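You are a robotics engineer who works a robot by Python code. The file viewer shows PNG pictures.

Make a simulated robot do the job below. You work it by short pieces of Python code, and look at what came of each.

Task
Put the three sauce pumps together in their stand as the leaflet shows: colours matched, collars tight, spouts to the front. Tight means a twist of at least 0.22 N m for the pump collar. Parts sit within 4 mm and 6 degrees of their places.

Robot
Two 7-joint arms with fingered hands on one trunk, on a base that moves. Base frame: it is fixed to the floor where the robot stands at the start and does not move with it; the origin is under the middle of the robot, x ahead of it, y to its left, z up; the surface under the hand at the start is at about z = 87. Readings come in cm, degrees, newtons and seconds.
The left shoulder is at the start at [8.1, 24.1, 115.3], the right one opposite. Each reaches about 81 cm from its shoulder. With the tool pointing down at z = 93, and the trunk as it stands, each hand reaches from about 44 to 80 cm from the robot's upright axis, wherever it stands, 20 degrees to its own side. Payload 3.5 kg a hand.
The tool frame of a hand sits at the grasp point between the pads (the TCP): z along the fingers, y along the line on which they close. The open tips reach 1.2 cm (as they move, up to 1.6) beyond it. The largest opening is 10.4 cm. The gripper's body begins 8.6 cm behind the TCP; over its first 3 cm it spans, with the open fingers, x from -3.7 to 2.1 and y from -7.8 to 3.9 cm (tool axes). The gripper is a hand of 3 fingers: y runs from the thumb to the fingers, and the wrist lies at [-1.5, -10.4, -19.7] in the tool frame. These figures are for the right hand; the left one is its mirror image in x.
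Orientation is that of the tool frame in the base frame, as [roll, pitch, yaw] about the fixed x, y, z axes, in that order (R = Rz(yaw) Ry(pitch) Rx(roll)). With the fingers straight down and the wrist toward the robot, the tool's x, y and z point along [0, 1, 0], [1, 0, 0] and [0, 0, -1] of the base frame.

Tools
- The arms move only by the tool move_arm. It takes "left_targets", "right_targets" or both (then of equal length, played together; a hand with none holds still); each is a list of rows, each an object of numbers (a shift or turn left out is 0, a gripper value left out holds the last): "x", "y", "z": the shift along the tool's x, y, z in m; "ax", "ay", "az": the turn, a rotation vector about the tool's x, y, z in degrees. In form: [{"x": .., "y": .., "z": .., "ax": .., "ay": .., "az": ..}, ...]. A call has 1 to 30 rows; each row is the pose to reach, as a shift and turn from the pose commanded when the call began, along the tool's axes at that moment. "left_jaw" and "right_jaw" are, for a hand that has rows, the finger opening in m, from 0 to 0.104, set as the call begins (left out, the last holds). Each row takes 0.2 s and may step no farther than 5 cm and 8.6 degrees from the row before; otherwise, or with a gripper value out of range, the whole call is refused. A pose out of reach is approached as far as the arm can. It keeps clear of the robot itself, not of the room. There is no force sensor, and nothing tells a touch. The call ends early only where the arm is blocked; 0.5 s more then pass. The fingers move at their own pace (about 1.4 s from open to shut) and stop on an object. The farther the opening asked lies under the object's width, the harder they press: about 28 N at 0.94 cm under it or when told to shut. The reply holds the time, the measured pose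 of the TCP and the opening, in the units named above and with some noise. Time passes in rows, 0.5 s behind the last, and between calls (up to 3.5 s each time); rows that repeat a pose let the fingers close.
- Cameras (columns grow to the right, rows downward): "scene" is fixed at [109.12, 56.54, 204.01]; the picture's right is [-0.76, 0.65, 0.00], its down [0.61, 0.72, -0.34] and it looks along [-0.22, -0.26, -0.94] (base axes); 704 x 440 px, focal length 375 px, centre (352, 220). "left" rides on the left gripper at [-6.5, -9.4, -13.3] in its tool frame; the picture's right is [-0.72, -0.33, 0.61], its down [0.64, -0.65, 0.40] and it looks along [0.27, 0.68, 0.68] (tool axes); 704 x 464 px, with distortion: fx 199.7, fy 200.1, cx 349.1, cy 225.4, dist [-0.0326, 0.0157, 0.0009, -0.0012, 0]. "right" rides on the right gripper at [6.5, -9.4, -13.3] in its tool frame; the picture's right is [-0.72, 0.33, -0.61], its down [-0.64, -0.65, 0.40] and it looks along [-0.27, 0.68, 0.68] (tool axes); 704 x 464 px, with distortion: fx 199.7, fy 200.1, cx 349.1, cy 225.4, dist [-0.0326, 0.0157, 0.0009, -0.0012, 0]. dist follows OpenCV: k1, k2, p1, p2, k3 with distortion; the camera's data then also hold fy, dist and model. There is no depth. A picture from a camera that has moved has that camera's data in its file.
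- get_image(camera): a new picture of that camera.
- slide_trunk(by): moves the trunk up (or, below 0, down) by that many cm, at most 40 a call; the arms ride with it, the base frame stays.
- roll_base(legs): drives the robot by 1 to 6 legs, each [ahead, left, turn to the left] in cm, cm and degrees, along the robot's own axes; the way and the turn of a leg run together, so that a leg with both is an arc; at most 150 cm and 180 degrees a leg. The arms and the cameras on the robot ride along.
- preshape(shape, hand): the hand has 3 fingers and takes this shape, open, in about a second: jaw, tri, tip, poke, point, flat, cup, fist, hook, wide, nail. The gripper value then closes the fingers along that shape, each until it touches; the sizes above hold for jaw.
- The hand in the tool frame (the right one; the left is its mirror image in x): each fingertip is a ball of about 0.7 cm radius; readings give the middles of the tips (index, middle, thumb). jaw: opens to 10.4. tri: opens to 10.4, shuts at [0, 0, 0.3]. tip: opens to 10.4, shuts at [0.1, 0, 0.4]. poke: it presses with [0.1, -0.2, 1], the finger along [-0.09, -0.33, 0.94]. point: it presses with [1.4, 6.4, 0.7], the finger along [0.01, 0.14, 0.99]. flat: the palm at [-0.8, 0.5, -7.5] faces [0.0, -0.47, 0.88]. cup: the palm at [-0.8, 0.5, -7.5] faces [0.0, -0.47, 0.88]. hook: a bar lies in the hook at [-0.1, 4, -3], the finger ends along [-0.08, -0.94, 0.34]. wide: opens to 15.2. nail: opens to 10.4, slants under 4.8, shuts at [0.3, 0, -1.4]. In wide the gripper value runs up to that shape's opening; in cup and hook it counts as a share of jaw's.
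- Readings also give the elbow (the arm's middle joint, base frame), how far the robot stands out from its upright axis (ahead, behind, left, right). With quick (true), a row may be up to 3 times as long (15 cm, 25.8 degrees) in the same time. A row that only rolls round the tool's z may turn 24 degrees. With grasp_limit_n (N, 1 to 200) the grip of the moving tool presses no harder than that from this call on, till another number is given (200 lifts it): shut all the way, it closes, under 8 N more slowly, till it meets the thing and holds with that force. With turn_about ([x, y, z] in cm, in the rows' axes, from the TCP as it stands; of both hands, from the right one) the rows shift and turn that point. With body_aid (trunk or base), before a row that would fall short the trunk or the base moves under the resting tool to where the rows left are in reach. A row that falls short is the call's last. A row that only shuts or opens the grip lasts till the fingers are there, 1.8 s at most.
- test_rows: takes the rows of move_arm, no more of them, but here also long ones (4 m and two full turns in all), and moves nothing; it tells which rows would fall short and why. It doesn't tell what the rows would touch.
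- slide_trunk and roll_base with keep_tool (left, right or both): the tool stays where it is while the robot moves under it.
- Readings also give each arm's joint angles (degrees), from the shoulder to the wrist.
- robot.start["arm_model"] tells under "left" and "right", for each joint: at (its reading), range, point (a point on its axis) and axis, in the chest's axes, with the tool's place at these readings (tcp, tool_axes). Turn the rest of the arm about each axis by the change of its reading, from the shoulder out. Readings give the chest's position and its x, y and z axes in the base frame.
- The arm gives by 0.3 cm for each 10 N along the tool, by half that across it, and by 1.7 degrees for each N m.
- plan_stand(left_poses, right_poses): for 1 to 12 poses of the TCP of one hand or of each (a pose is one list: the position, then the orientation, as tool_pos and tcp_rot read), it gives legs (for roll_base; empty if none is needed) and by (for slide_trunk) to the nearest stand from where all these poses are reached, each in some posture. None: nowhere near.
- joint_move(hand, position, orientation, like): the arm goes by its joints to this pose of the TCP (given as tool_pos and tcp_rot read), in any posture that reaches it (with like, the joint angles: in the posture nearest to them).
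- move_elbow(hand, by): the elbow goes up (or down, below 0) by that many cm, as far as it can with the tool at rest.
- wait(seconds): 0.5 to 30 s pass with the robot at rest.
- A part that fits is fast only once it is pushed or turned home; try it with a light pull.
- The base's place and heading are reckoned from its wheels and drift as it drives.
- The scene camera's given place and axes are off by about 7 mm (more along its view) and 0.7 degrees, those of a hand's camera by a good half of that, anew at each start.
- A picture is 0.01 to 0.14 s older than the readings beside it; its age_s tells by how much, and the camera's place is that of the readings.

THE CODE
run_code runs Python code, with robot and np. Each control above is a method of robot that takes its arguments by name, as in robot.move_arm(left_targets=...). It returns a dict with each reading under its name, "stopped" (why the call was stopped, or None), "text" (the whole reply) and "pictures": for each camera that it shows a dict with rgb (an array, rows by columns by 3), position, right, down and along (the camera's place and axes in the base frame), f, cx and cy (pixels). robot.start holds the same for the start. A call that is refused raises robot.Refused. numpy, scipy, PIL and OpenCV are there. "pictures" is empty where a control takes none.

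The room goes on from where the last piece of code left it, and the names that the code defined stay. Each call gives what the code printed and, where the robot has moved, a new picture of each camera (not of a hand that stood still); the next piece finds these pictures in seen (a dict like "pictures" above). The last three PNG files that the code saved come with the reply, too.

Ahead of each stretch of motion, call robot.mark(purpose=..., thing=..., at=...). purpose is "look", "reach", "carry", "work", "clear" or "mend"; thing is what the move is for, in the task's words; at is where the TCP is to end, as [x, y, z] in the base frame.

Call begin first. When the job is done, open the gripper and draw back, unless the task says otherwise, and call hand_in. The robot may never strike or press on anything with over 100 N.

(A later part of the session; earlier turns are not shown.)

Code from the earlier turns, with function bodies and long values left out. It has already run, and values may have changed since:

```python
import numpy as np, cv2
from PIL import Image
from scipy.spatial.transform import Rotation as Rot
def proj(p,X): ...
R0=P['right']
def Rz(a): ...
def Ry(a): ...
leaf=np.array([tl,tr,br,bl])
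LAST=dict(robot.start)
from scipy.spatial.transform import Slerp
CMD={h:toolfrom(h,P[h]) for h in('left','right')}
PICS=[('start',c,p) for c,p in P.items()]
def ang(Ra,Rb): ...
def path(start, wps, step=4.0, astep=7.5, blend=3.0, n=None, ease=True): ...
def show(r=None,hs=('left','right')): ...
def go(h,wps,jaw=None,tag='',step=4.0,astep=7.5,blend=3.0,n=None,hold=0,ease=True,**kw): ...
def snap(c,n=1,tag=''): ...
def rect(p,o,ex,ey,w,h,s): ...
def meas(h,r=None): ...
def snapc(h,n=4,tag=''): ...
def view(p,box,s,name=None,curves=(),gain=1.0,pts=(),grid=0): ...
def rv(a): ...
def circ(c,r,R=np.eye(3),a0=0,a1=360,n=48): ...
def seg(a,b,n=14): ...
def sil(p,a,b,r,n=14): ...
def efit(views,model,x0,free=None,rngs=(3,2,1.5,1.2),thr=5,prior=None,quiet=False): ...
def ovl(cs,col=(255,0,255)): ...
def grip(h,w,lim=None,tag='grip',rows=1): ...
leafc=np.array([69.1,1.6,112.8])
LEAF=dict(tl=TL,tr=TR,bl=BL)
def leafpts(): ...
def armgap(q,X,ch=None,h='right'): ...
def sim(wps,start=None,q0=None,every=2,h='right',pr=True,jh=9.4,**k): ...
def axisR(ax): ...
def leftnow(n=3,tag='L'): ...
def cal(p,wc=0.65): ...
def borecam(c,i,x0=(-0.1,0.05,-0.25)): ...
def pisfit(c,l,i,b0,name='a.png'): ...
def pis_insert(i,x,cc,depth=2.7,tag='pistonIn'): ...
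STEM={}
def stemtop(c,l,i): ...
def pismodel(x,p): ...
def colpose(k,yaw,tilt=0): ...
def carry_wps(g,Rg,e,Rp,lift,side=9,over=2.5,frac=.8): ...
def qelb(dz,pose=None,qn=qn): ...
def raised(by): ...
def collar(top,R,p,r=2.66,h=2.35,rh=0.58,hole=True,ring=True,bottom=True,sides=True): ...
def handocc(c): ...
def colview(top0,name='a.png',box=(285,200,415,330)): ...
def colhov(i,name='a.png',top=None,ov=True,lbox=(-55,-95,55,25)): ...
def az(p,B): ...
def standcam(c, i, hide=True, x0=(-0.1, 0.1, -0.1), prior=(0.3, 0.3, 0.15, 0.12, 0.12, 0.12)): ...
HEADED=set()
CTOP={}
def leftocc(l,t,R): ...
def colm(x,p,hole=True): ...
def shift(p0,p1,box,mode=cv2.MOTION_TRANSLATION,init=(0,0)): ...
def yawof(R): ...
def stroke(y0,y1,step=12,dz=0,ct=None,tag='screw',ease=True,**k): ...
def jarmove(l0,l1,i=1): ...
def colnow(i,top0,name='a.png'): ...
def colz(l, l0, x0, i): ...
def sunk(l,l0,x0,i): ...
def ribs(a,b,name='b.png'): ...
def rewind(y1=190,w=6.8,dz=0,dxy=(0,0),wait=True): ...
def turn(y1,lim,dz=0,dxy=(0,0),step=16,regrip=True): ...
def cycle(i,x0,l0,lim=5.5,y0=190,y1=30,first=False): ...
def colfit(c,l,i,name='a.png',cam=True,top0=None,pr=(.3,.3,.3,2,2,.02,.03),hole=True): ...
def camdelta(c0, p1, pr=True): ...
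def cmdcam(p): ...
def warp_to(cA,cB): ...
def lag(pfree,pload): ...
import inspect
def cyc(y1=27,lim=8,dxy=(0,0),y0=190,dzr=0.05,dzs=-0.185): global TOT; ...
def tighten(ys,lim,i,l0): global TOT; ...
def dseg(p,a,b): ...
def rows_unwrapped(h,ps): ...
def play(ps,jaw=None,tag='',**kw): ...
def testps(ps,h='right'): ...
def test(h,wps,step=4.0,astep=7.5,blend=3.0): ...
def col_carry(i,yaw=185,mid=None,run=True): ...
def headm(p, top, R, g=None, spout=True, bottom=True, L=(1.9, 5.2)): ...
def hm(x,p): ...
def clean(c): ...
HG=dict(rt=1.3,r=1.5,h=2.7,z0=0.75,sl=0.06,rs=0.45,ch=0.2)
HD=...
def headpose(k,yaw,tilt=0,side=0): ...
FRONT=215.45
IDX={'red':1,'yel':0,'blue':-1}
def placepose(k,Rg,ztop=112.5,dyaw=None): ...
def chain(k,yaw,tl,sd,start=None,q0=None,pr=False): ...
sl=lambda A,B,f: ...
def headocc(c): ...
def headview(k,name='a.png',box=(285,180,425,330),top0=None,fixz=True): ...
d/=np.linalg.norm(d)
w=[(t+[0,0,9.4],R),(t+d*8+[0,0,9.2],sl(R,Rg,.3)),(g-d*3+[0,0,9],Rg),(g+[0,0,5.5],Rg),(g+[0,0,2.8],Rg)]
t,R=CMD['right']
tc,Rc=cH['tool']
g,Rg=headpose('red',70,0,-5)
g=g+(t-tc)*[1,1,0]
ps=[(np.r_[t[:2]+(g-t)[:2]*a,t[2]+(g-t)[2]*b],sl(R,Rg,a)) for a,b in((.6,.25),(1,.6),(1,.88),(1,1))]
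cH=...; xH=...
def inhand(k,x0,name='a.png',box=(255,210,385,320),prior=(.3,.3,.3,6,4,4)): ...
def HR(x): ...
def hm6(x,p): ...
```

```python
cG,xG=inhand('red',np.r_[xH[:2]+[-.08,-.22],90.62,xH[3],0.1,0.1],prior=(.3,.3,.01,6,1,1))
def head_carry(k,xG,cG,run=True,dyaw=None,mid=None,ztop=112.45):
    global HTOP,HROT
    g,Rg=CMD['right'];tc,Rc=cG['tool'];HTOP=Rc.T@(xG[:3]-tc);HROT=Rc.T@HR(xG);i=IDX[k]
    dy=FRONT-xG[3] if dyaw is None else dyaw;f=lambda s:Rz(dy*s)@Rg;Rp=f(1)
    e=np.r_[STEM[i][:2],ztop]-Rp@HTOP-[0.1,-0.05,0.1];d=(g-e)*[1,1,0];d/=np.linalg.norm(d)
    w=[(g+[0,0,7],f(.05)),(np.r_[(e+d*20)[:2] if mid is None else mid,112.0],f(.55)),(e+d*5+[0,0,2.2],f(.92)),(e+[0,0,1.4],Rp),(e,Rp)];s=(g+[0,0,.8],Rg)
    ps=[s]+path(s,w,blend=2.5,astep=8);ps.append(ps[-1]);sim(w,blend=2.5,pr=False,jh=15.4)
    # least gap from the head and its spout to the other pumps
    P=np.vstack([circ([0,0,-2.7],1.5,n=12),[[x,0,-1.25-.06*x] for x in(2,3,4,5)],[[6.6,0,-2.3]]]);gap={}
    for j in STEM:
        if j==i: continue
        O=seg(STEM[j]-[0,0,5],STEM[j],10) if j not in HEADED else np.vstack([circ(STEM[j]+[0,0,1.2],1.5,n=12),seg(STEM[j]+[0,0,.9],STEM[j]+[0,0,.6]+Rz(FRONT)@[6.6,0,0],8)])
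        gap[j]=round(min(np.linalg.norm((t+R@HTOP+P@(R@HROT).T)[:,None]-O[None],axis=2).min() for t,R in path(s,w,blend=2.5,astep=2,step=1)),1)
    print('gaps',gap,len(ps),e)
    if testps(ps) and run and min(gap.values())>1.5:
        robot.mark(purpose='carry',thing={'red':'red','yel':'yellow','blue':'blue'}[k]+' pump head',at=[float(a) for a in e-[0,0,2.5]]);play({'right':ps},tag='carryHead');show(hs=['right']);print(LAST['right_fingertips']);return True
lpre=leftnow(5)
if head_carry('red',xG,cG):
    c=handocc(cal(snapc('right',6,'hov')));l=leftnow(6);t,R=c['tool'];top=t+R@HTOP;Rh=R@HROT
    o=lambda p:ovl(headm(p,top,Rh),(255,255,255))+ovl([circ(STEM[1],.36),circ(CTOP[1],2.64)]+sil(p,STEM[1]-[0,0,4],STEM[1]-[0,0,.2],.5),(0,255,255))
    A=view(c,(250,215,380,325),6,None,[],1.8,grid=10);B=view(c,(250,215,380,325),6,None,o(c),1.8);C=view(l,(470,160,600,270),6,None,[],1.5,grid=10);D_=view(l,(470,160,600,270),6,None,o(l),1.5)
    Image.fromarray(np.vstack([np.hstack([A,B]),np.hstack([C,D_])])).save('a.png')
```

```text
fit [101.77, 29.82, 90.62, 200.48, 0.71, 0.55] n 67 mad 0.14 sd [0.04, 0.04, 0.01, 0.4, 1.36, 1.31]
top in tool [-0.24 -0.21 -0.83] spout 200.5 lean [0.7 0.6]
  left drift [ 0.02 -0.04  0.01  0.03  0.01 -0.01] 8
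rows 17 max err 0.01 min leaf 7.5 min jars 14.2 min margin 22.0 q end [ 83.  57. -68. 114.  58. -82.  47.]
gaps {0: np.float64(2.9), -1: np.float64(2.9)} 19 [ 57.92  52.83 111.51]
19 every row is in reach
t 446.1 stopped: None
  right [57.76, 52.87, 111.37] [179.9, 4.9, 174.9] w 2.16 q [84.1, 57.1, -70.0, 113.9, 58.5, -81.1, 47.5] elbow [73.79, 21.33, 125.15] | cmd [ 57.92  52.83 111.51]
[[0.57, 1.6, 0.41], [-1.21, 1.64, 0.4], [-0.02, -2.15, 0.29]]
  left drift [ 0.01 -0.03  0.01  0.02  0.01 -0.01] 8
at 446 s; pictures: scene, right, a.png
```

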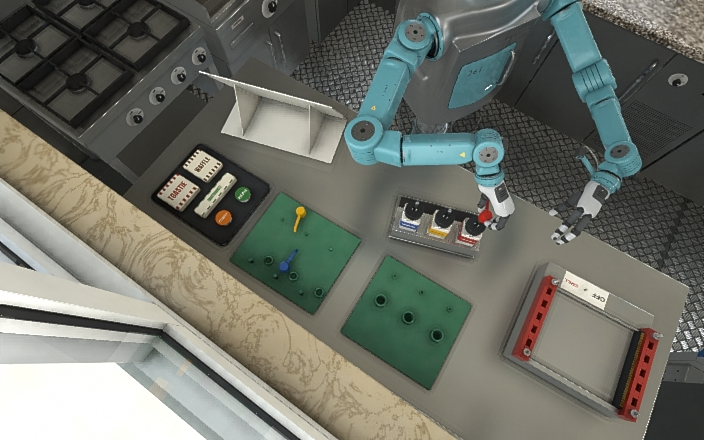

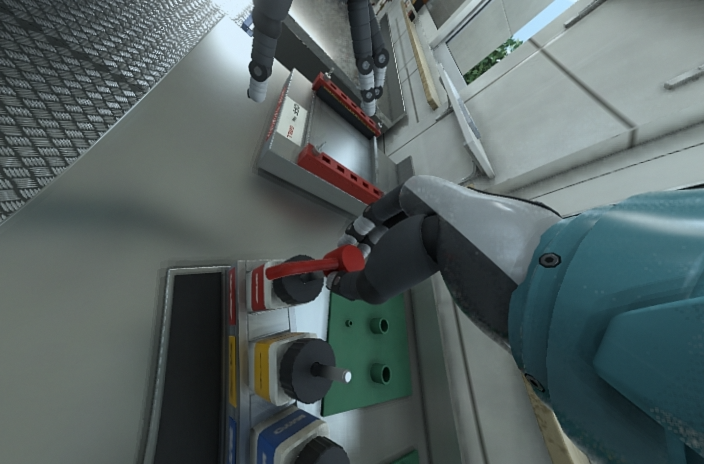

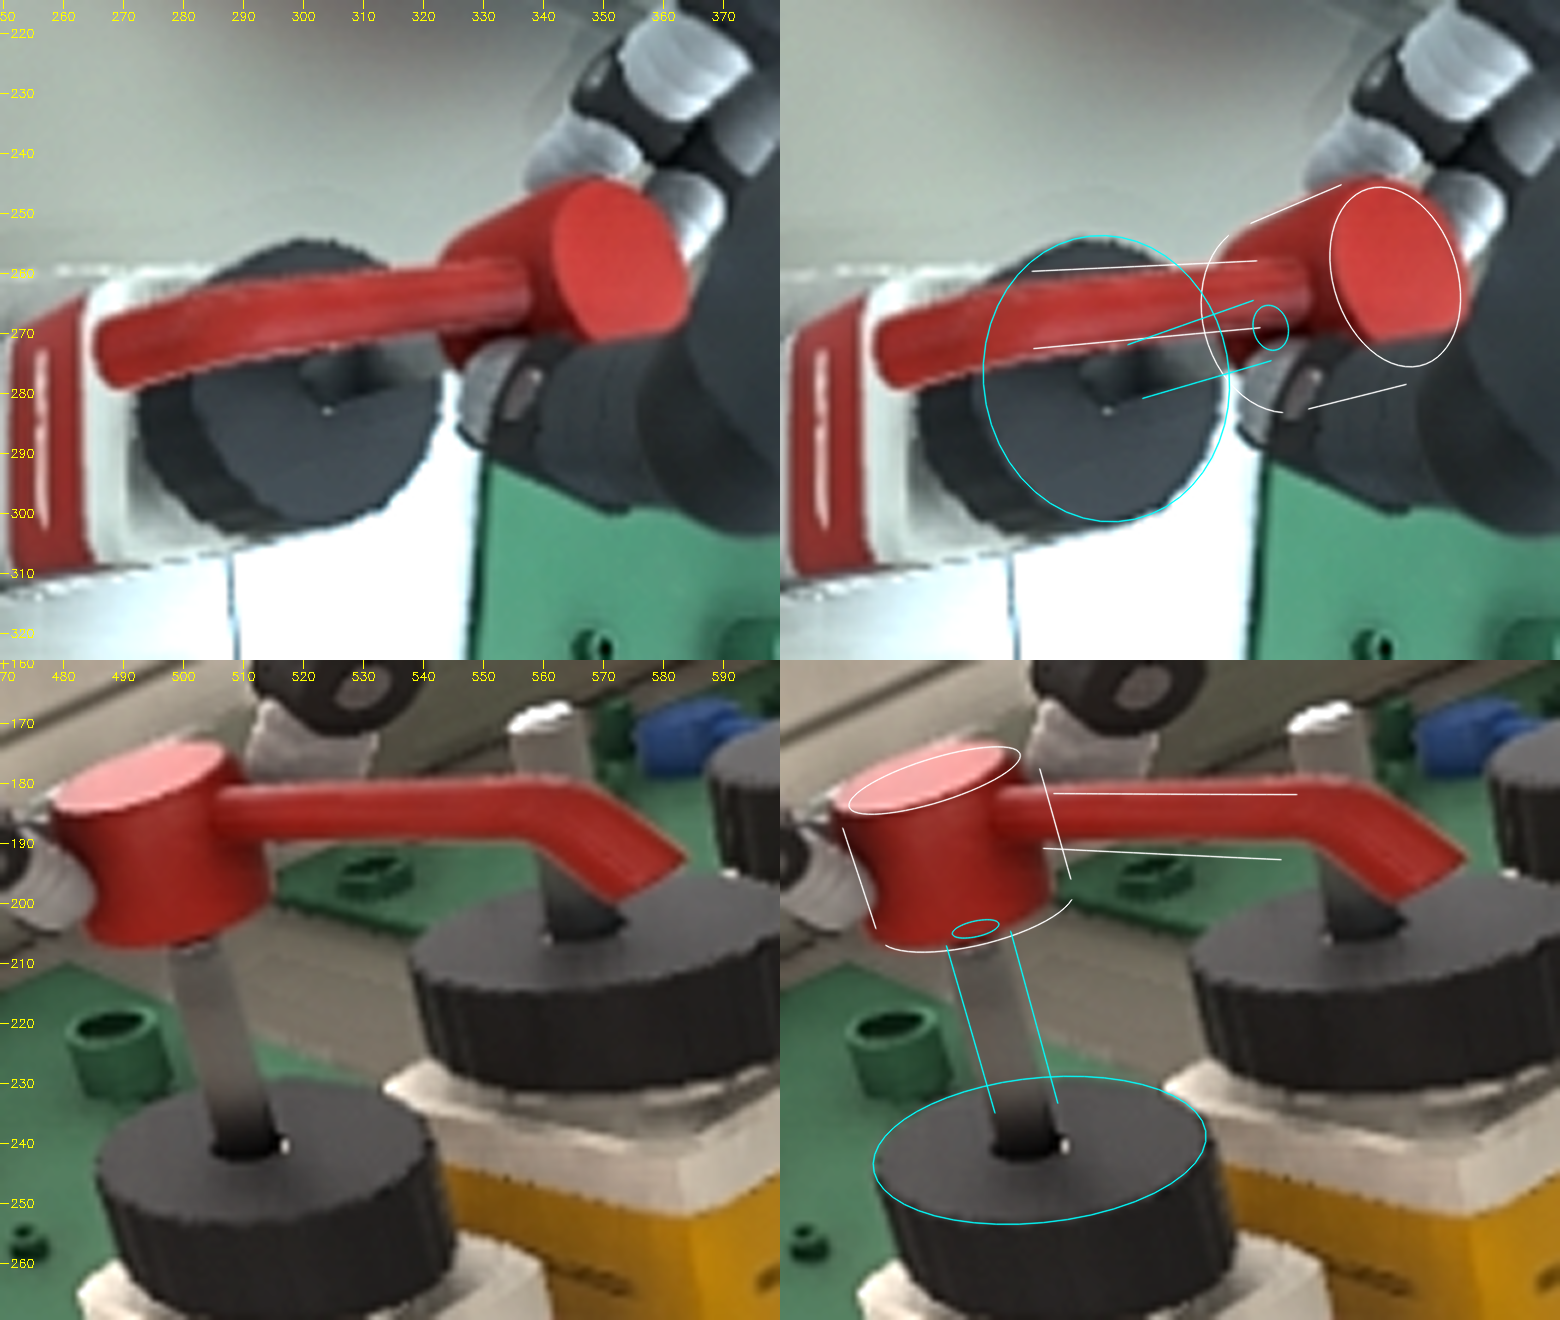

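```python
def polymask(p,Xs,m=None,grow=0):
    m=np.zeros((464,704),np.uint8) if m is None else m.copy()
    for X in Xs: cv2.fillConvexPoly(m,cv2.convexHull(np.clip(proj(p,X),-3000,3000).round().astype(np.int32)),1)
    return m
def headhulls(top,Rh,e=0.12):
    body=np.vstack([circ(top+Rh[:,2]*e,1.5+e,Rh),circ(top-Rh[:,2]*(2.7+e),1.5+e,Rh)]);Rs=Rh@Ry(90);r=.45+e
    sp=np.vstack([circ(top+Rh@[1.3,0,-.8],r,Rs),circ(top+Rh@[5.7,0,-.8],r,Rs)]);tip=np.vstack([circ(top+Rh@[5.5,0,-.8],r,Rs),circ(top+Rh@[6.7,0,-1.9],r+.1,Rs),circ(top+Rh@[6.7,0,-1.9],r+.1,Rh)])
    return [body,sp,tip]
def headfit(c,l,i,x0=None,name='a.png',others=None,stemlo=.9,stemhi=None,rngs=(3,2,1.5,1.2),pri=1.0,geo=False,lbox=None,usestem=True):
    t,R=c['tool'];top=t+R@HTOP;Rh=R@HROT
    if x0 is None: x0=np.r_[top,np.degrees(np.arctan2(Rh[1,0],Rh[0,0])),Rh[:2,2]*57.3+1e-2]
    top=x0[:3];Rh=HR(x0);H=headhulls(top,Rh)
    others=[j for j in(-1,0,1) if abs(j-i)==1] if others is None else others
    lo=leftocc(dict(l),t,R);locc=lo.get('occ',np.zeros((464,704),np.uint8))
    hh=[h for j in HEADED for h in headhulls(HTOPS[j][:3],HR(HTOPS[j]))]
    vs=[{**c,'part':'head'},{**c,'part':'st','occ':polymask(c,H+hh,c['occ'])},{**l,'part':'head','occ':locc},{**l,'part':'st','occ':polymask(l,H+hh,locc)}]
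    zhi=min(STEM[i][2]-.25,top[2]-2.75) if stemhi is None else stemhi
    def mod(x,p):
        if p['part']=='head':
            g=dict(HG);g.update(z0=x[18],sl=x[19],h=x[20],r=x[21]);cs=headm(p,x[:3],HR(x),g,L=(2.1,5.0))
        else:
            cs=[];S=np.r_[x[6:8],STEM[i][2]];C=np.r_[x[8:10],CTOP[i][2]];ax=(S-C)/(S-C)[2]
            if usestem: cs+=sil(p,C+ax*stemlo,C+ax*(zhi-C[2]),.5,14)
            for j in [i]+others:
                Cj=C if j==i else CTOP[j]+np.r_[x[10:12],0];a=az(p,Cj)
                cs+=[circ(Cj,2.62,a0=a+95,a1=a+265,n=30)]+sil(p,Cj-[0,0,.3],Cj-[0,0,2.1],2.64,6)+[circ(Cj-[0,0,2.37],2.64,a0=a-70,a1=a+70,n=24)]
        if p['hand']=='right':
            D=rv(x[15:18]);cs=[(X-c['position'])@D.T+c['position']+x[12:15] for X in cs]
        return cs
    z=np.r_[x0,STEM[i][:2],CTOP[i][:2],0,0,0,0,0,0,0,0,HG['z0'],HG['sl'],HG['h'],HG['r']]
    pr=np.r_[.4*pri,.4*pri,.4*pri,5,3,3,.15,.15,.15,.15,.1,.1,.3,.3,.2,.12,.12,.12,np.array([.1,.05,.1,.03])*(1 if geo else .1)]
    x=efit(vs,mod,z,rngs=rngs,prior=pr,quiet=True);S=np.r_[x[6:8],STEM[i][2]];Rh=HR(x);bot=x[:3]-Rh[:,2]*x[20]
    print('head top',x[:3].round(2),'spout %.1f'%x[3],'lean',x[4:6].round(1),'| bottom-stem',(bot-S).round(2),'| stem',S.round(2),'collar',x[8:10].round(2),'others',x[10:12].round(2),'cam',x[12:18].round(2),'geo',x[18:].round(2))
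    o=lambda k:ovl(mod(x,vs[k]),(255,255,255))+ovl(mod(x,vs[k+1]),(0,255,255))
    u=proj(l,x[:3])[0];x_=int(np.clip(u[0]-35,0,704-125));lb=lbox or (x_,int(u[1]-20),x_+125,int(u[1]-20)+105);u=proj(c,x[:3]+Rh@[2,0,-1.5])[0];rb=(int(u[0]-70),int(u[1]-45),int(u[0]-70)+125,int(u[1]-45)+105)
    Image.fromarray(np.hstack([view(c,rb,6,None,o(0),1.8),view(l,lb,6,None,o(2),1.5)])).save(name);return x
HTOPS={}
xF=headfit(c,l,1,geo=True,rngs=(4,3,2,1.5,1.2))
```

```text
head top [ 58.02  52.82 112.49] spout -142.1 lean [-2.6  0.8] | bottom-stem [-0.07  0.1   0.54] | stem [ 58.22  52.68 109.21] collar [58.11 52.67] others [-0. -0.] cam [-0.1  -0.13 -0.06  0.01 -0.23  0.04] geo [ 0.74 -0.    2.74  1.48]
at 446 s; pictures: a.png
```

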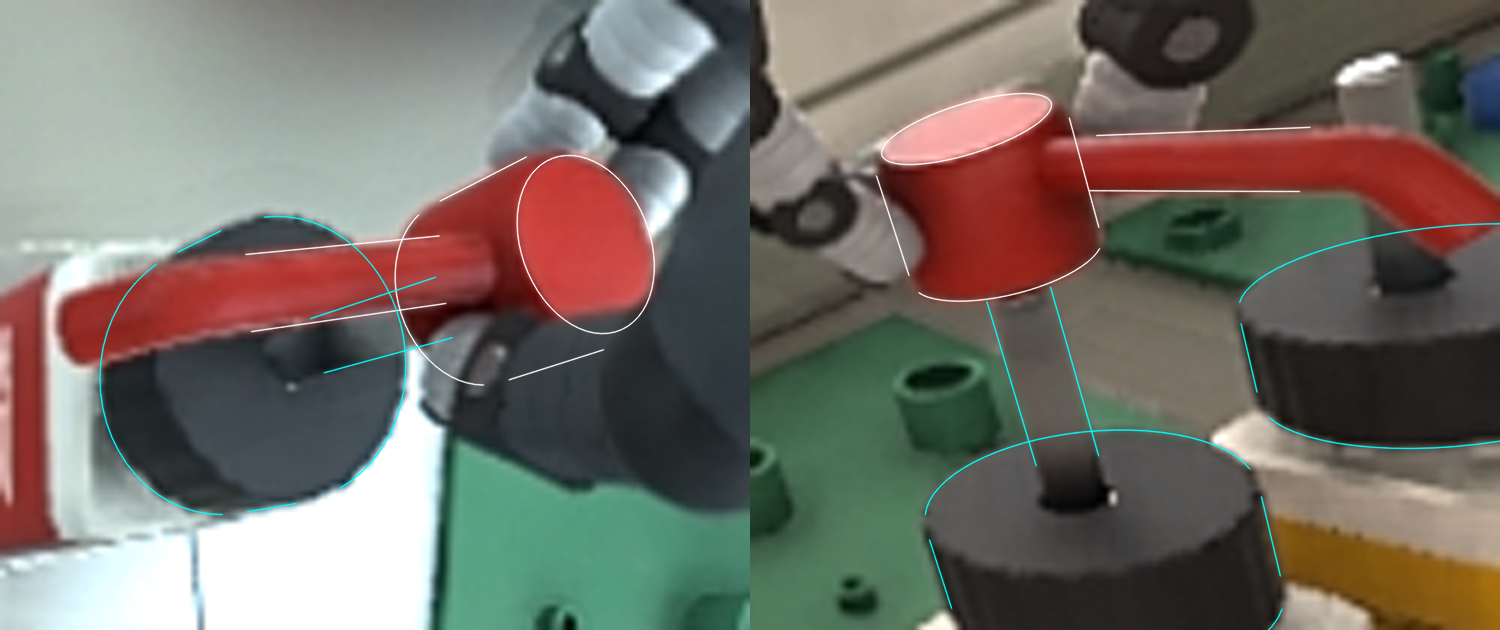

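```python
HG.update(z0=0.75,sl=0.0,h=2.72,r=1.49)
xF=headfit(c,l,1,x0=xF[:6],name='b.png')
def toolfit(p,top_t,Rt,lean=4):
    # head pose in the tool frame from the right camera alone, depth held
    t,R=p['tool'];v=R.T@(t+R@top_t-p['position']);v/=np.linalg.norm(v);a=np.cross(v,[0,0,1.]);a/=np.linalg.norm(a);b=np.cross(v,a)
    pose=lambda x:(top_t+a*x[0]+b*x[1]+v*x[2],rv(x[3:6])@Rt)
    def mod(x,q):
        tp,Rh=pose(x);cs=headm(q,t+R@tp,R@Rh,L=(2.1,5.0));return cs+sil(q,t+R@(tp+Rh@[5.85,0,-1.05]),t+R@(tp+Rh@[6.45,0,-1.65]),.45,6)[:0]
    x=efit([p],mod,np.zeros(6)+1e-3,rngs=(3,2,1.5,1.2),prior=(.3,.3,.03,lean,lean,4));return pose(x),x
pa,xa=toolfit(cG,HTOP,HROT);pb,xb=toolfit(c,HTOP,HROT)
t,R=c['tool'];print('change in world axes: shift',R@(pb[0]-pa[0]),'turn',R@Rot.from_matrix(pb[1]@pa[1].T).as_rotvec(degrees=True))
print('normal now from differences',(R@pb[1]@pa[1].T@cG['tool'][1].T@[0,0,1])[:2]*57.3)
f=lambda p:view(p,(260,235,370,290),7,None,[],1.8,grid=10)
Image.fromarray(np.vstack([f(cG),f(c)])).save('a.png')
```

```text
head top [ 58.03  52.82 112.48] spout -142.2 lean [-2.6  1. ] | bottom-stem [-0.08  0.09  0.55] | stem [ 58.23  52.68 109.21] collar [58.11 52.67] others [ 0. -0.] cam [-0.11 -0.13 -0.06  0.01 -0.25  0.04] geo [ 0.75 -0.    2.72  1.49]
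fit [0.01, -0.02, -0.0, 1.37, 0.61, -0.93] n 67 mad 0.1 sd [0.05, 0.04, 0.03, 2.25, 1.51, 0.57]
fit [0.08, 0.12, 0.0, 0.29, -3.22, -2.54] n 69 mad 0.1 sd [0.03, 0.02, 0.03, 1.25, 0.8, 0.42]
change in world axes: shift [0.   0.13 0.09] turn [ 0.64 -3.88  1.73]
normal now from differences [-3.9  -0.66]
at 446 s; pictures: b.png, a.png
```

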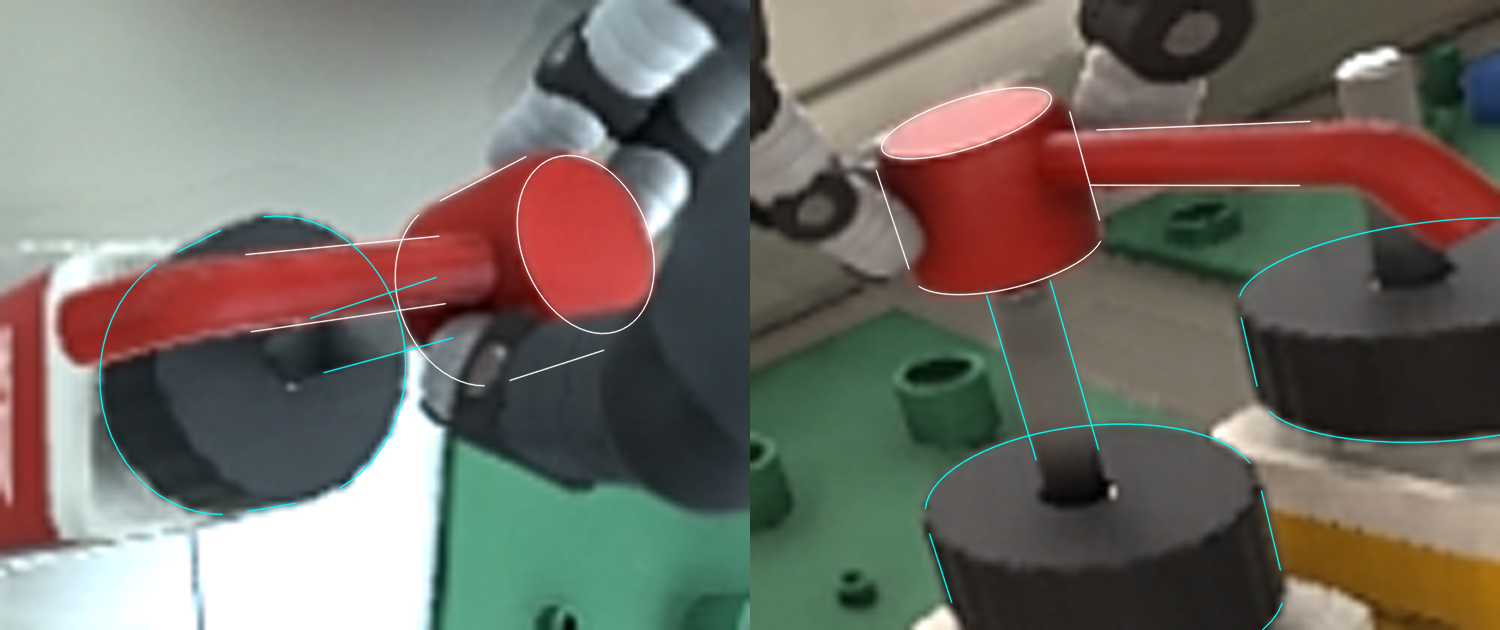

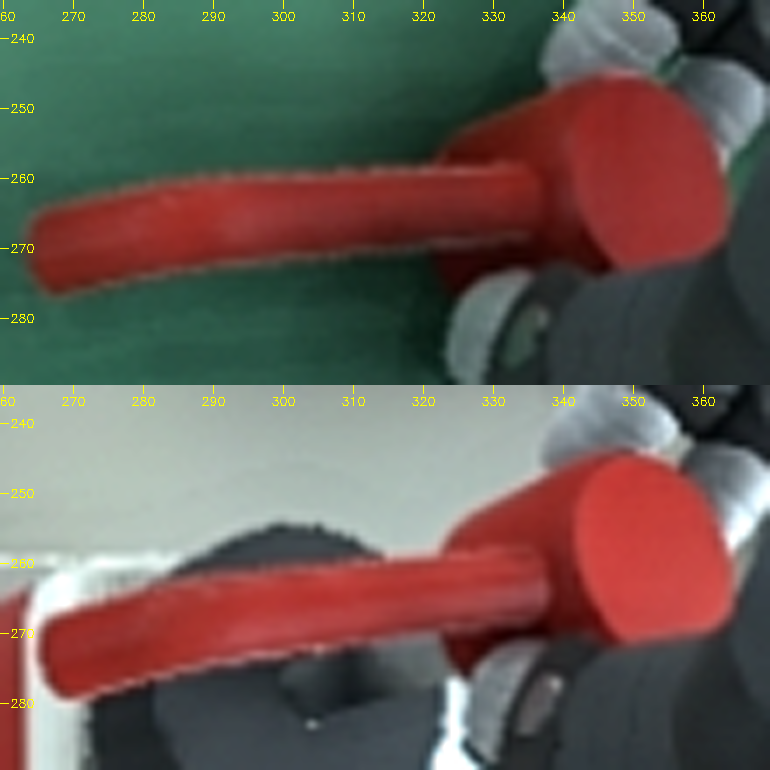

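```python
def head_align(x,c,i,lean=None,tgt=None,lean_to=(0.2,0.0),spout=None):
    # returns the commanded pose with the head upright, the spout to the front and the bore over the stem
    t,R=CMD['right'];lean=x[4:6] if lean is None else np.array(lean);n=np.r_[lean/57.3,1];n2=np.r_[np.array(lean_to)/57.3,1]
    sp=x[3] if spout is None else spout
    D=Rz((FRONT-sp+180)%360-180)@Rot.from_rotvec(np.cross(n,n2)).as_matrix();bot=x[:3]-HR(x)[:,2]*HG['h']
    tgt=x[6:8] if tgt is None else np.array(tgt);tc=c['tool'][0]-(x[12:15] if len(x)>12 else 0)
    return t+(D-np.eye(3))@(tc-bot)+np.r_[tgt-bot[:2],0],D@R
def down_rows(p,dzs):
    t,R=CMD['right'];return [(np.r_[t[:2]+(p[0]-t)[:2]*min(1,(j+1)/1.5),p[0][2]-dz],sl(R,p[1],min(1,(j+1)/1.5))) for j,dz in enumerate(dzs)]
p=head_align(xF,c,1,lean=(-2.9,0.5),tgt=(58.19,52.69));print(p[0]-CMD['right'][0],ang(p[1],CMD['right'][1]))
tc,Rc=c['tool'];HTOP=Rc.T@(xF[:3]-(tc-xF[12:15]));HROT=Rc.T@HR(xF);print(HTOP)
Z0=p[0][2];TOP0=xF[2]
play({'right':down_rows(p,[.1,.25,.5,.85,1.3,1.7,1.85])},tag='headOn');show(hs=['right']);print(LAST['right_fingertips'])
def headnow(i,name='a.png',**k):
    c=handocc(cal(snapc('right',5,'hov')));l=leftnow(5);x=headfit(c,l,i,name=name,**k);t,R=c['tool']
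    print('   sank %.2f of %.2f commanded; TCP read-cmd'%(TOP0-x[2],Z0-CMD['right'][0][2]),meas('right')[0]-CMD['right'][0],'top in tool',R.T@(x[:3]-(t-x[12:15])));return c,l,x
c1,l1,x1=headnow(1)
```

```text
[ 0.14 -0.1   0.01] 3.9522792071490063
[-0.16 -0.13 -0.93]
t 447.8 stopped: None
  right [57.98, 52.7, 110.1] [179.4, 1.7, 172.5] w 2.17 q [83.3, 59.0, -71.7, 114.3, 58.3, -77.3, 51.1] elbow [74.37, 20.39, 124.93] | cmd [ 58.06  52.73 109.66]
[[0.57, 1.6, 0.41], [-1.21, 1.64, 0.4], [-0.02, -2.15, 0.29]]
  left drift [-0.02 -0.08  0.05  0.04  0.02 -0.  ] 7
head top [ 58.21  52.71 111.23] spout -144.4 lean [-0.1  0.5] | bottom-stem [ 0.01 -0.05 -0.7 ] | stem [ 58.21  52.73 109.21] collar [58.11 52.68] others [0.   0.01] cam [-0.09 -0.16 -0.34  0.01 -0.2   0.06] geo [ 0.75 -0.    2.72  1.49]
   sank 1.25 of 1.85 commanded; TCP read-cmd [-0.08 -0.03  0.44] top in tool [-0.15 -0.16 -1.05]
at 448 s; pictures: scene, right, a.png
```

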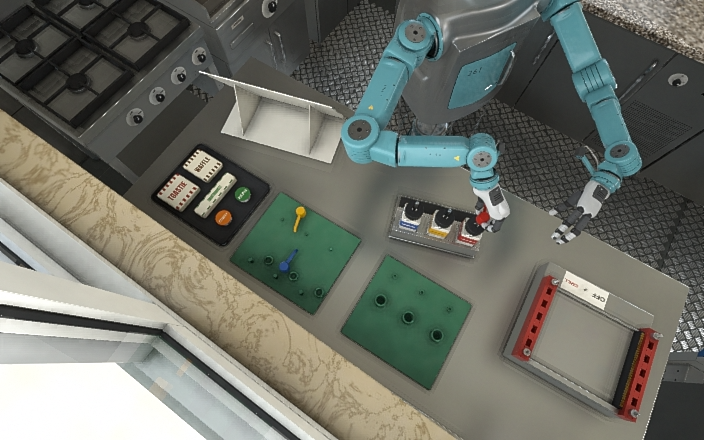

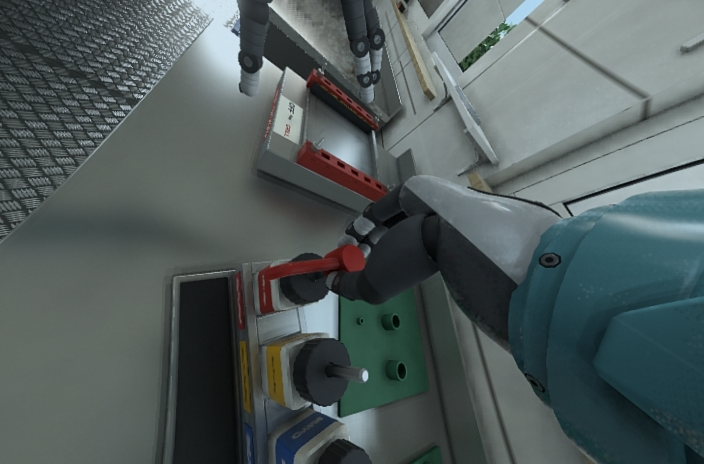

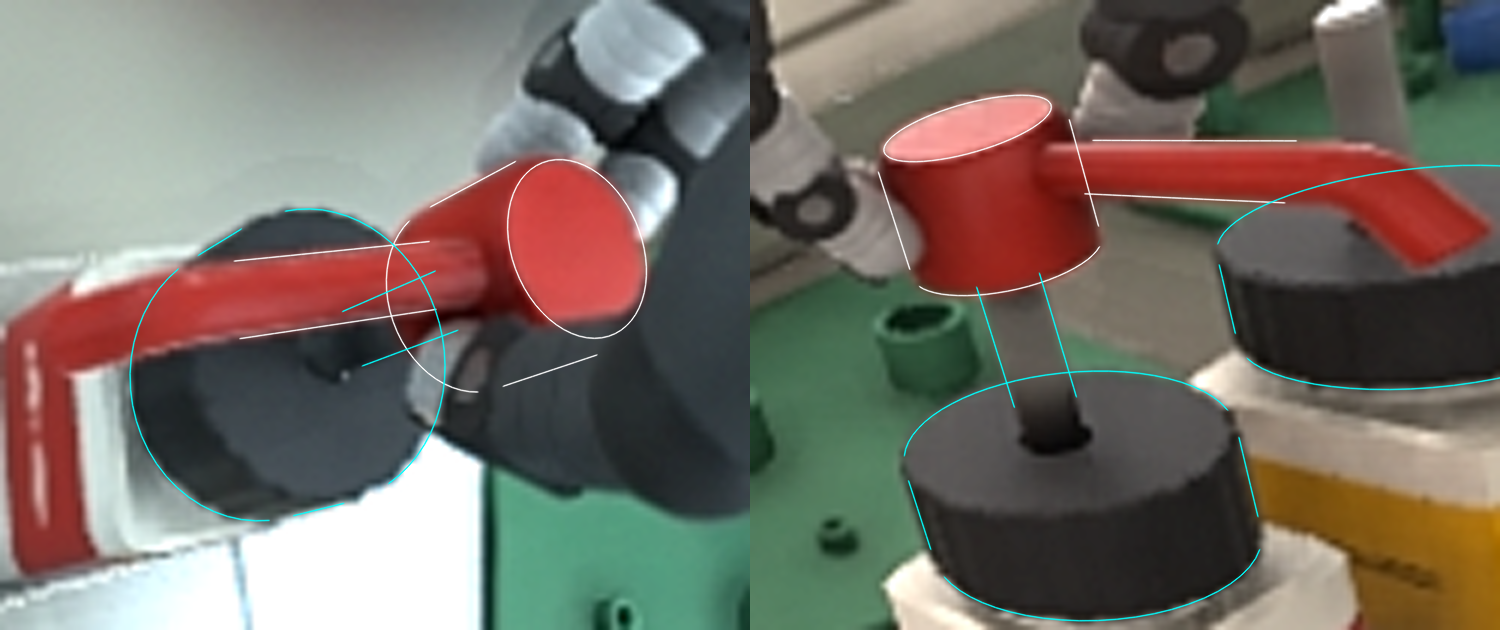

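```python
robot.mark(purpose='work',thing='red pump head',at=[float(a) for a in CMD['right'][0]-[0,0,1.2]])
t,R=CMD['right'];play({'right':[(t-[0,0,dz],R) for dz in(.15,.35,.5)]},{'right':0},'pushHead',grasp_limit_n=25);show(hs=['right']);print(LAST['right_fingertips'])
c2,l2,x2=headnow(1,x0=x1[:6]-[0,0,.3,0,0,0]);print(jarmove(l1,l2,1))
```

```text
t 448.7 stopped: None
  right [57.98, 52.83, 109.96] [179.1, 1.7, 172.5] w 2.03 q [83.0, 59.2, -71.8, 114.4, 58.0, -77.0, 51.1] elbow [74.45, 20.18, 124.63] | cmd [ 58.06  52.73 109.16]
[[0.54, 1.66, 0.31], [-1.15, 1.49, 0.32], [0.08, -2.09, 0.24]]
  left drift [-0.02 -0.08  0.04  0.03  0.02 -0.02] 7
head top [ 58.19  52.73 111.13] spout -145.6 lean [-0.7  0.2] | bottom-stem [ 0.01 -0.06 -0.8 ] | stem [ 58.21  52.78 109.21] collar [58.11 52.68] others [-0.01  0.02] cam [-0.1  -0.15 -0.58 -0.01 -0.08  0.04] geo [ 0.75 -0.    2.72  1.49]
   sank 1.35 of 2.35 commanded; TCP read-cmd [-0.08  0.1   0.8 ] top in tool [-0.15 -0.16 -1.13]
{'jar': array([-0.26,  0.11]), 'stand': array([-0.21, -0.02]), 'standR': array([-0.34,  0.08]), 'bg': array([-0.17,  0.01])}
at 449 s; pictures: scene, a.png
```

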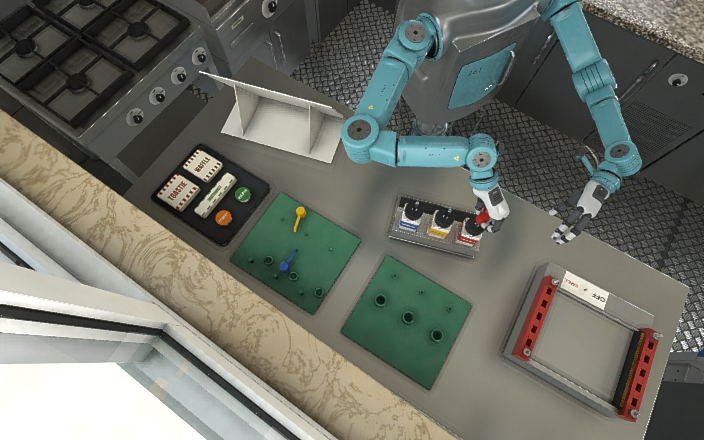

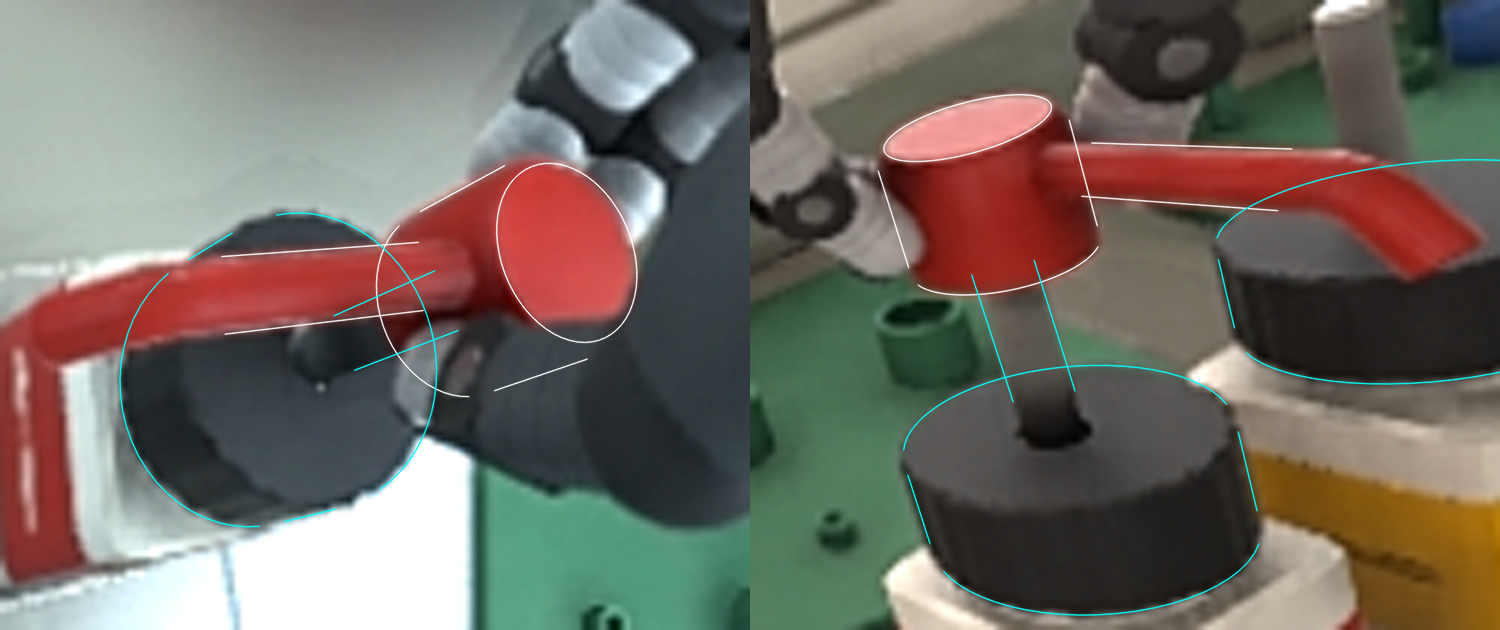

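```python
import os,glob
print(sorted(os.listdir('.'))[:80])
pics={k:v for k,v in list(globals().items()) if isinstance(v,dict) and 'rgb' in v and 'position' in v}
print(LEAF)
cen=(LEAF['tr']+LEAF['bl'])/2;nrm=np.cross(LEAF['tr']-LEAF['tl'],LEAF['bl']-LEAF['tl']);nrm/=np.linalg.norm(nrm);print(nrm)
out=[]
for k,p in pics.items():
    try:
        d=cen-p['position'];u=proj(p,np.array([LEAF['tl'],LEAF['tr'],LEAF['bl']]))
        if d@p['along']>0 and (u>-50).all() and (u[:,0]<750).all() and (u[:,1]<500).all(): out.append((round(float(np.linalg.norm(d)),1),k,round(float(d@nrm/np.linalg.norm(d)),2),u.round().tolist()))
    except Exception as e: pass
for o in sorted(out)[:25]: print(o)
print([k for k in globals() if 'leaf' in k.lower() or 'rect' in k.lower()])
```

```text
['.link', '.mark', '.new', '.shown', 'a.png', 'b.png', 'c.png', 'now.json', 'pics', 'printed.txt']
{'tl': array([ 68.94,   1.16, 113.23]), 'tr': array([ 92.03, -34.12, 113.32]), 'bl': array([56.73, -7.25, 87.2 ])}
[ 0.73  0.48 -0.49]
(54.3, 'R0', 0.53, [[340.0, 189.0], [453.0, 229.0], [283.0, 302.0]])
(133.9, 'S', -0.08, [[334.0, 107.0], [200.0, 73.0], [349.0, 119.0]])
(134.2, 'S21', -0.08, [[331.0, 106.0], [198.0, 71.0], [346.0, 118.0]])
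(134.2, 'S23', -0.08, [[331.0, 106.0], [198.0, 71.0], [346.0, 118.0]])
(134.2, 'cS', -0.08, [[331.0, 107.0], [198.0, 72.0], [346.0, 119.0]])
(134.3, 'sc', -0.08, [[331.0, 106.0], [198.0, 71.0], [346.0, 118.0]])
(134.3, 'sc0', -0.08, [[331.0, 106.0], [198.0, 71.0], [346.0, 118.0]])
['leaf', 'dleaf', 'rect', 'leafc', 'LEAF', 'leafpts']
at 449 s; pictures: none, as the robot has not moved
```

```python
print(type(leaf),type(rect),type(leafc));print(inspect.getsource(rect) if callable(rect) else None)
print(len(os.listdir('pics')),sorted(os.listdir('pics'))[:40])
for k,p in pics.items():
    if k[0] in 'RL' and k[1:].isdigit(): print(k,p['position'].round(0),np.round(p['along'],1),end=' | ')
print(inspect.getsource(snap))
view(R0,(270,170,480,360),7,'a.png',[],1.0);
```

```text
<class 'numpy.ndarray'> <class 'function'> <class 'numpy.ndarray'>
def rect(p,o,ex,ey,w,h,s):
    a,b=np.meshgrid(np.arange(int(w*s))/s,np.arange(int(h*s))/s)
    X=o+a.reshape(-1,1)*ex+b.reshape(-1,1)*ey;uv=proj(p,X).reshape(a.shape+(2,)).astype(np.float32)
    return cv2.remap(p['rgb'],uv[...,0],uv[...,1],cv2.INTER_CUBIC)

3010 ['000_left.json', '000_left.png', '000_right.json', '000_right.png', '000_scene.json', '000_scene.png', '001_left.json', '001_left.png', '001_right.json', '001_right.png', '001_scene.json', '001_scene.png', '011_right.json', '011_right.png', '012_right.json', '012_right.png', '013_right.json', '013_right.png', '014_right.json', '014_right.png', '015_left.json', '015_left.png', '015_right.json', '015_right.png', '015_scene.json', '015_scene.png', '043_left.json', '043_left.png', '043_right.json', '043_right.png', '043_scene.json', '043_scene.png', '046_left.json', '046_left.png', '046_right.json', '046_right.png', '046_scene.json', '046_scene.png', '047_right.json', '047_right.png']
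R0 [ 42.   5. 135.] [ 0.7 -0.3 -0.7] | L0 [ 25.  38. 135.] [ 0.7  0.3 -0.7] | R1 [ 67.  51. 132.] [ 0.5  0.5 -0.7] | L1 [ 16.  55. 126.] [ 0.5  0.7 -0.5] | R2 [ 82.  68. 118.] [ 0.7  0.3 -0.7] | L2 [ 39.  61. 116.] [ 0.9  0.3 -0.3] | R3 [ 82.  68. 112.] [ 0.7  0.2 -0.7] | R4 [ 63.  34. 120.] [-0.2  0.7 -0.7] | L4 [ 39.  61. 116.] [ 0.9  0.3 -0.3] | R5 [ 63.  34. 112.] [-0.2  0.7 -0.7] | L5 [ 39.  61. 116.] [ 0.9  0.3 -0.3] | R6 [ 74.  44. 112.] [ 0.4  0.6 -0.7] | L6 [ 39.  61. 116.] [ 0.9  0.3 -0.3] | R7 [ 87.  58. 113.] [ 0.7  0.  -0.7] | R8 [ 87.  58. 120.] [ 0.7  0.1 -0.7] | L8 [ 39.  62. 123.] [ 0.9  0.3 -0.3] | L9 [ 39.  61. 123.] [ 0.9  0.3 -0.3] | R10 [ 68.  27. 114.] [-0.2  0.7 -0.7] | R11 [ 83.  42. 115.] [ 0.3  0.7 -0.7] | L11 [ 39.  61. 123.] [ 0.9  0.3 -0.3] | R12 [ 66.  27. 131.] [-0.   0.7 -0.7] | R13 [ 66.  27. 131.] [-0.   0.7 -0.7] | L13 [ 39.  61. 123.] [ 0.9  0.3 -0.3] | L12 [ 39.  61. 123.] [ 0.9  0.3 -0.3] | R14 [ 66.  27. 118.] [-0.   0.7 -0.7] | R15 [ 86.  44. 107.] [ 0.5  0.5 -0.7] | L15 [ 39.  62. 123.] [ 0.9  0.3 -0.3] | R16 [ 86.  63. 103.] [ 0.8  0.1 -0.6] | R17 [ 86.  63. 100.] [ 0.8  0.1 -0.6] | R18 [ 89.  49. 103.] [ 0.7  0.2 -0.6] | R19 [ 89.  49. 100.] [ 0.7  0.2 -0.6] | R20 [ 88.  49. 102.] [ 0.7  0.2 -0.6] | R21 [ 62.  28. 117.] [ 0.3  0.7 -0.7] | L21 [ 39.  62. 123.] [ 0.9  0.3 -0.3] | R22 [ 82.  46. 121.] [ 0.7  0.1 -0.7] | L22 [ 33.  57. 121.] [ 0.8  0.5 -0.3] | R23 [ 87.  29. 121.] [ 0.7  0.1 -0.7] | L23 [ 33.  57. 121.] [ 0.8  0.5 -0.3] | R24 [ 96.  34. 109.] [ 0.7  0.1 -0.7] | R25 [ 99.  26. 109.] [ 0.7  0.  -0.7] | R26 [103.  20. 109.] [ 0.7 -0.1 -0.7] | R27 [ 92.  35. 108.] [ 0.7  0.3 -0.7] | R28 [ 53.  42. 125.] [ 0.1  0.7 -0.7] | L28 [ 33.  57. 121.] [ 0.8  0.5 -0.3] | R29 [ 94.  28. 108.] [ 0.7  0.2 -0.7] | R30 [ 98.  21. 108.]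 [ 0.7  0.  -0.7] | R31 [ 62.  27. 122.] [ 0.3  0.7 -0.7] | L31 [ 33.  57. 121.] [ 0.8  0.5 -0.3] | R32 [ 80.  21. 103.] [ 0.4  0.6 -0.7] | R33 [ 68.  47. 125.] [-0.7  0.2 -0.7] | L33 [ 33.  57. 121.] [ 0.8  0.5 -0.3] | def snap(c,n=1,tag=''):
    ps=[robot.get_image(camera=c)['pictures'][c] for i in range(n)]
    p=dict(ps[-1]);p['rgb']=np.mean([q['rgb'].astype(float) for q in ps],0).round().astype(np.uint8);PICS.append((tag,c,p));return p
at 449 s; pictures: a.png
```

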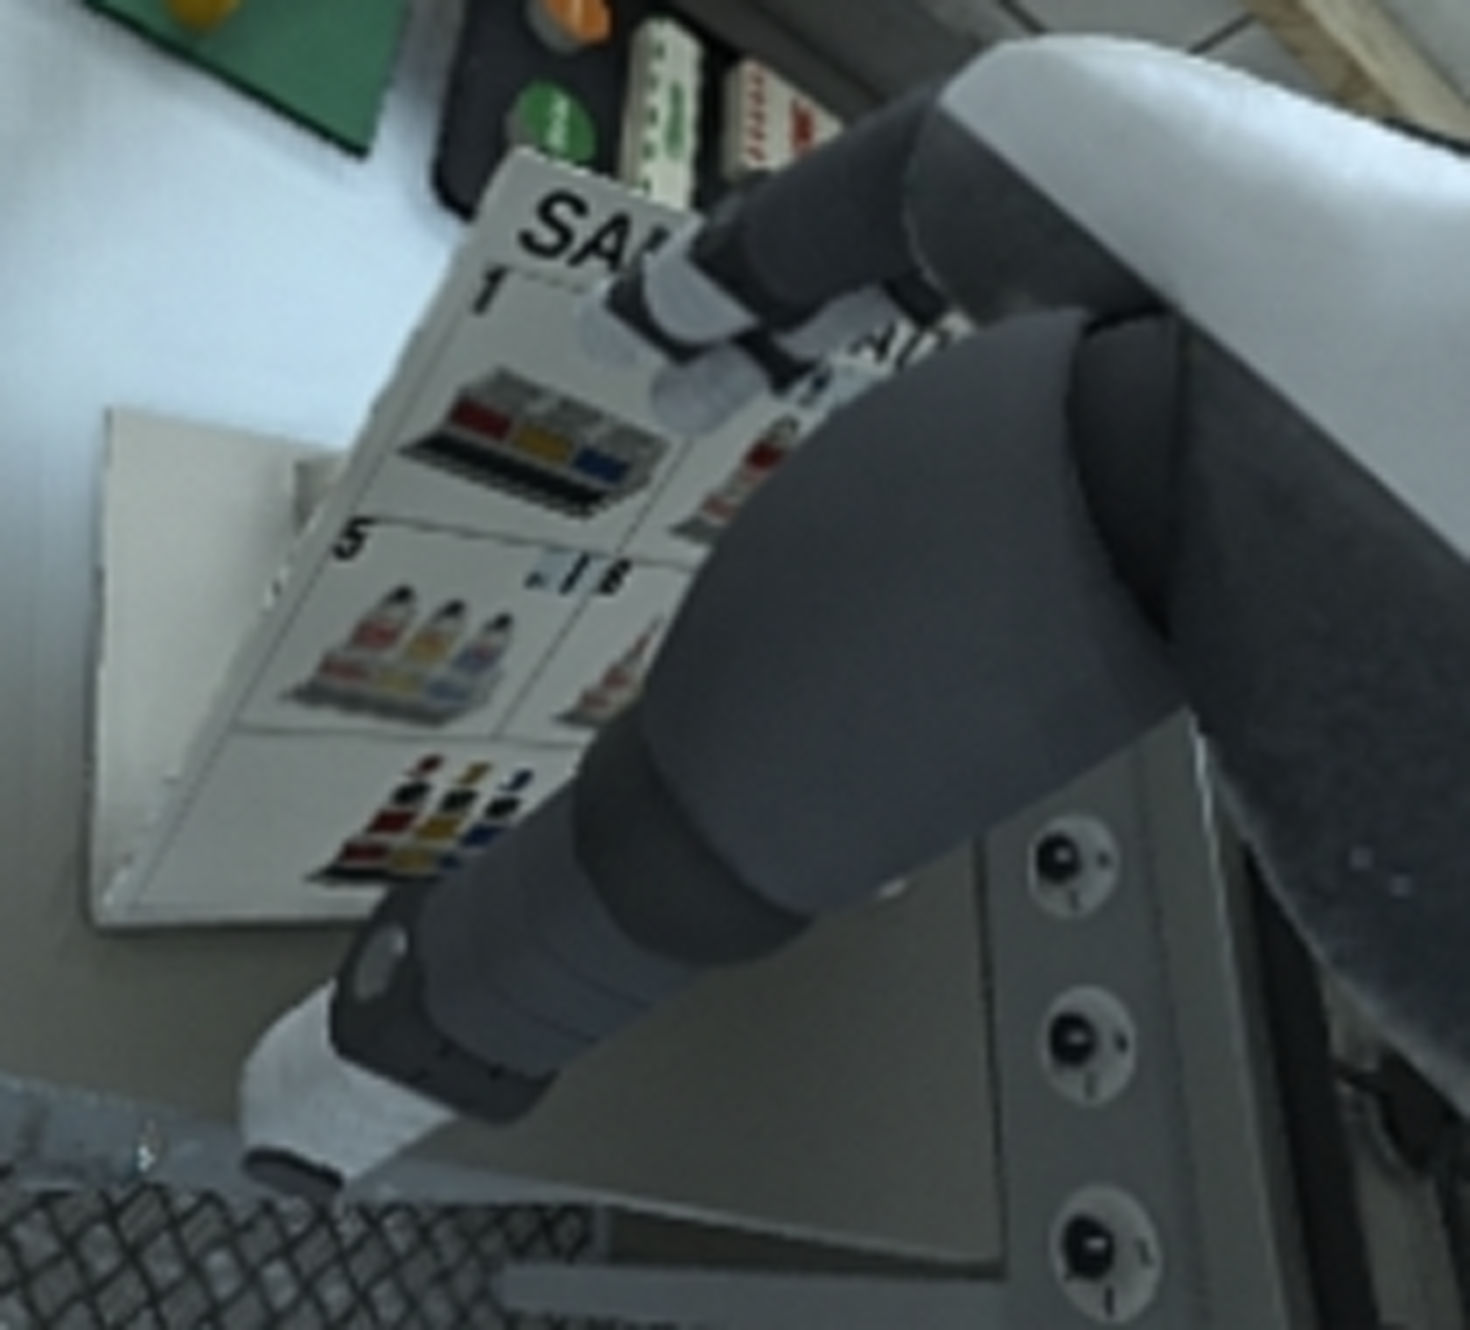

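```python
for n,(tag,cam,p) in enumerate(PICS[:30]): print(n,tag,cam,np.round(p['position']),np.round(p['along'],2))
print(leaf.shape,leafc.shape)
```

```text
0 start scene [109.  57. 204.] [-0.22 -0.26 -0.94]
1 start right [ 42.   5. 135.] [ 0.68 -0.27 -0.68]
2 start left [ 25.  38. 135.] [ 0.68  0.27 -0.68]
3 leaflet right [ 59. -25. 126.] [ 0.82  0.49 -0.3 ]
4  scene [109.  57. 204.] [-0.22 -0.26 -0.94]
5 R1 right [ 67.  51. 132.] [ 0.51  0.53 -0.68]
6 L1 left [ 16.  55. 126.] [ 0.47  0.73 -0.5 ]
7 R2 right [ 82.  68. 118.] [ 0.69  0.26 -0.68]
8 L2 left [ 39.  61. 116.] [ 0.93  0.27 -0.26]
9 R3 right [ 82.  68. 112.] [ 0.7   0.23 -0.68]
10 R4 right [ 63.  34. 120.] [-0.18  0.71 -0.68]
11 L4 left [ 39.  61. 116.] [ 0.93  0.27 -0.26]
12 R5 right [ 63.  34. 112.] [-0.16  0.72 -0.68]
13 L5 left [ 39.  61. 116.] [ 0.93  0.27 -0.26]
14  scene [109.  57. 204.] [-0.22 -0.26 -0.94]
15 R6 right [ 74.  44. 112.] [ 0.4   0.61 -0.68]
16 L6 left [ 39.  61. 116.] [ 0.93  0.27 -0.26]
17 jar right [ 58.  41. 120.] [-0.18  0.71 -0.68]
18 jar left [ 39.  61. 116.] [ 0.93  0.27 -0.26]
19  left [ 39.  61. 116.] [ 0.93  0.27 -0.26]
20 R7 right [ 87.  58. 113.] [ 0.73  0.05 -0.68]
21 L7 left [ 39.  61. 116.] [ 0.93  0.27 -0.26]
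22 R8 right [ 87.  58. 120.] [ 0.73  0.05 -0.68]
23 L8 left [ 39.  62. 123.] [ 0.93  0.27 -0.26]
24 L9 left [ 39.  61. 123.] [ 0.93  0.27 -0.26]
25  right [ 68.  27. 121.] [-0.17  0.71 -0.68]
26 jar right [ 68.  27. 121.] [-0.17  0.71 -0.68]
27 jar left [ 39.  61. 123.] [ 0.93  0.27 -0.26]
28  left [ 39.  61. 123.] [ 0.93  0.27 -0.26]
29 R10 right [ 68.  27. 114.] [-0.18  0.71 -0.68]
(4, 3) (3,)
at 449 s; pictures: none, as the robot has not moved
```

```python
LP=PICS[3][2];view(LP,(0,0,704,464),2,'a.png',[],1.2,grid=50);print(leaf)
```

```text
[[ 69.3    0.65 112.8 ]
 [ 91.81 -35.67 112.8 ]
 [ 79.71 -44.02  87.3 ]
 [ 57.2   -7.7   87.3 ]]
at 449 s; pictures: a.png
```

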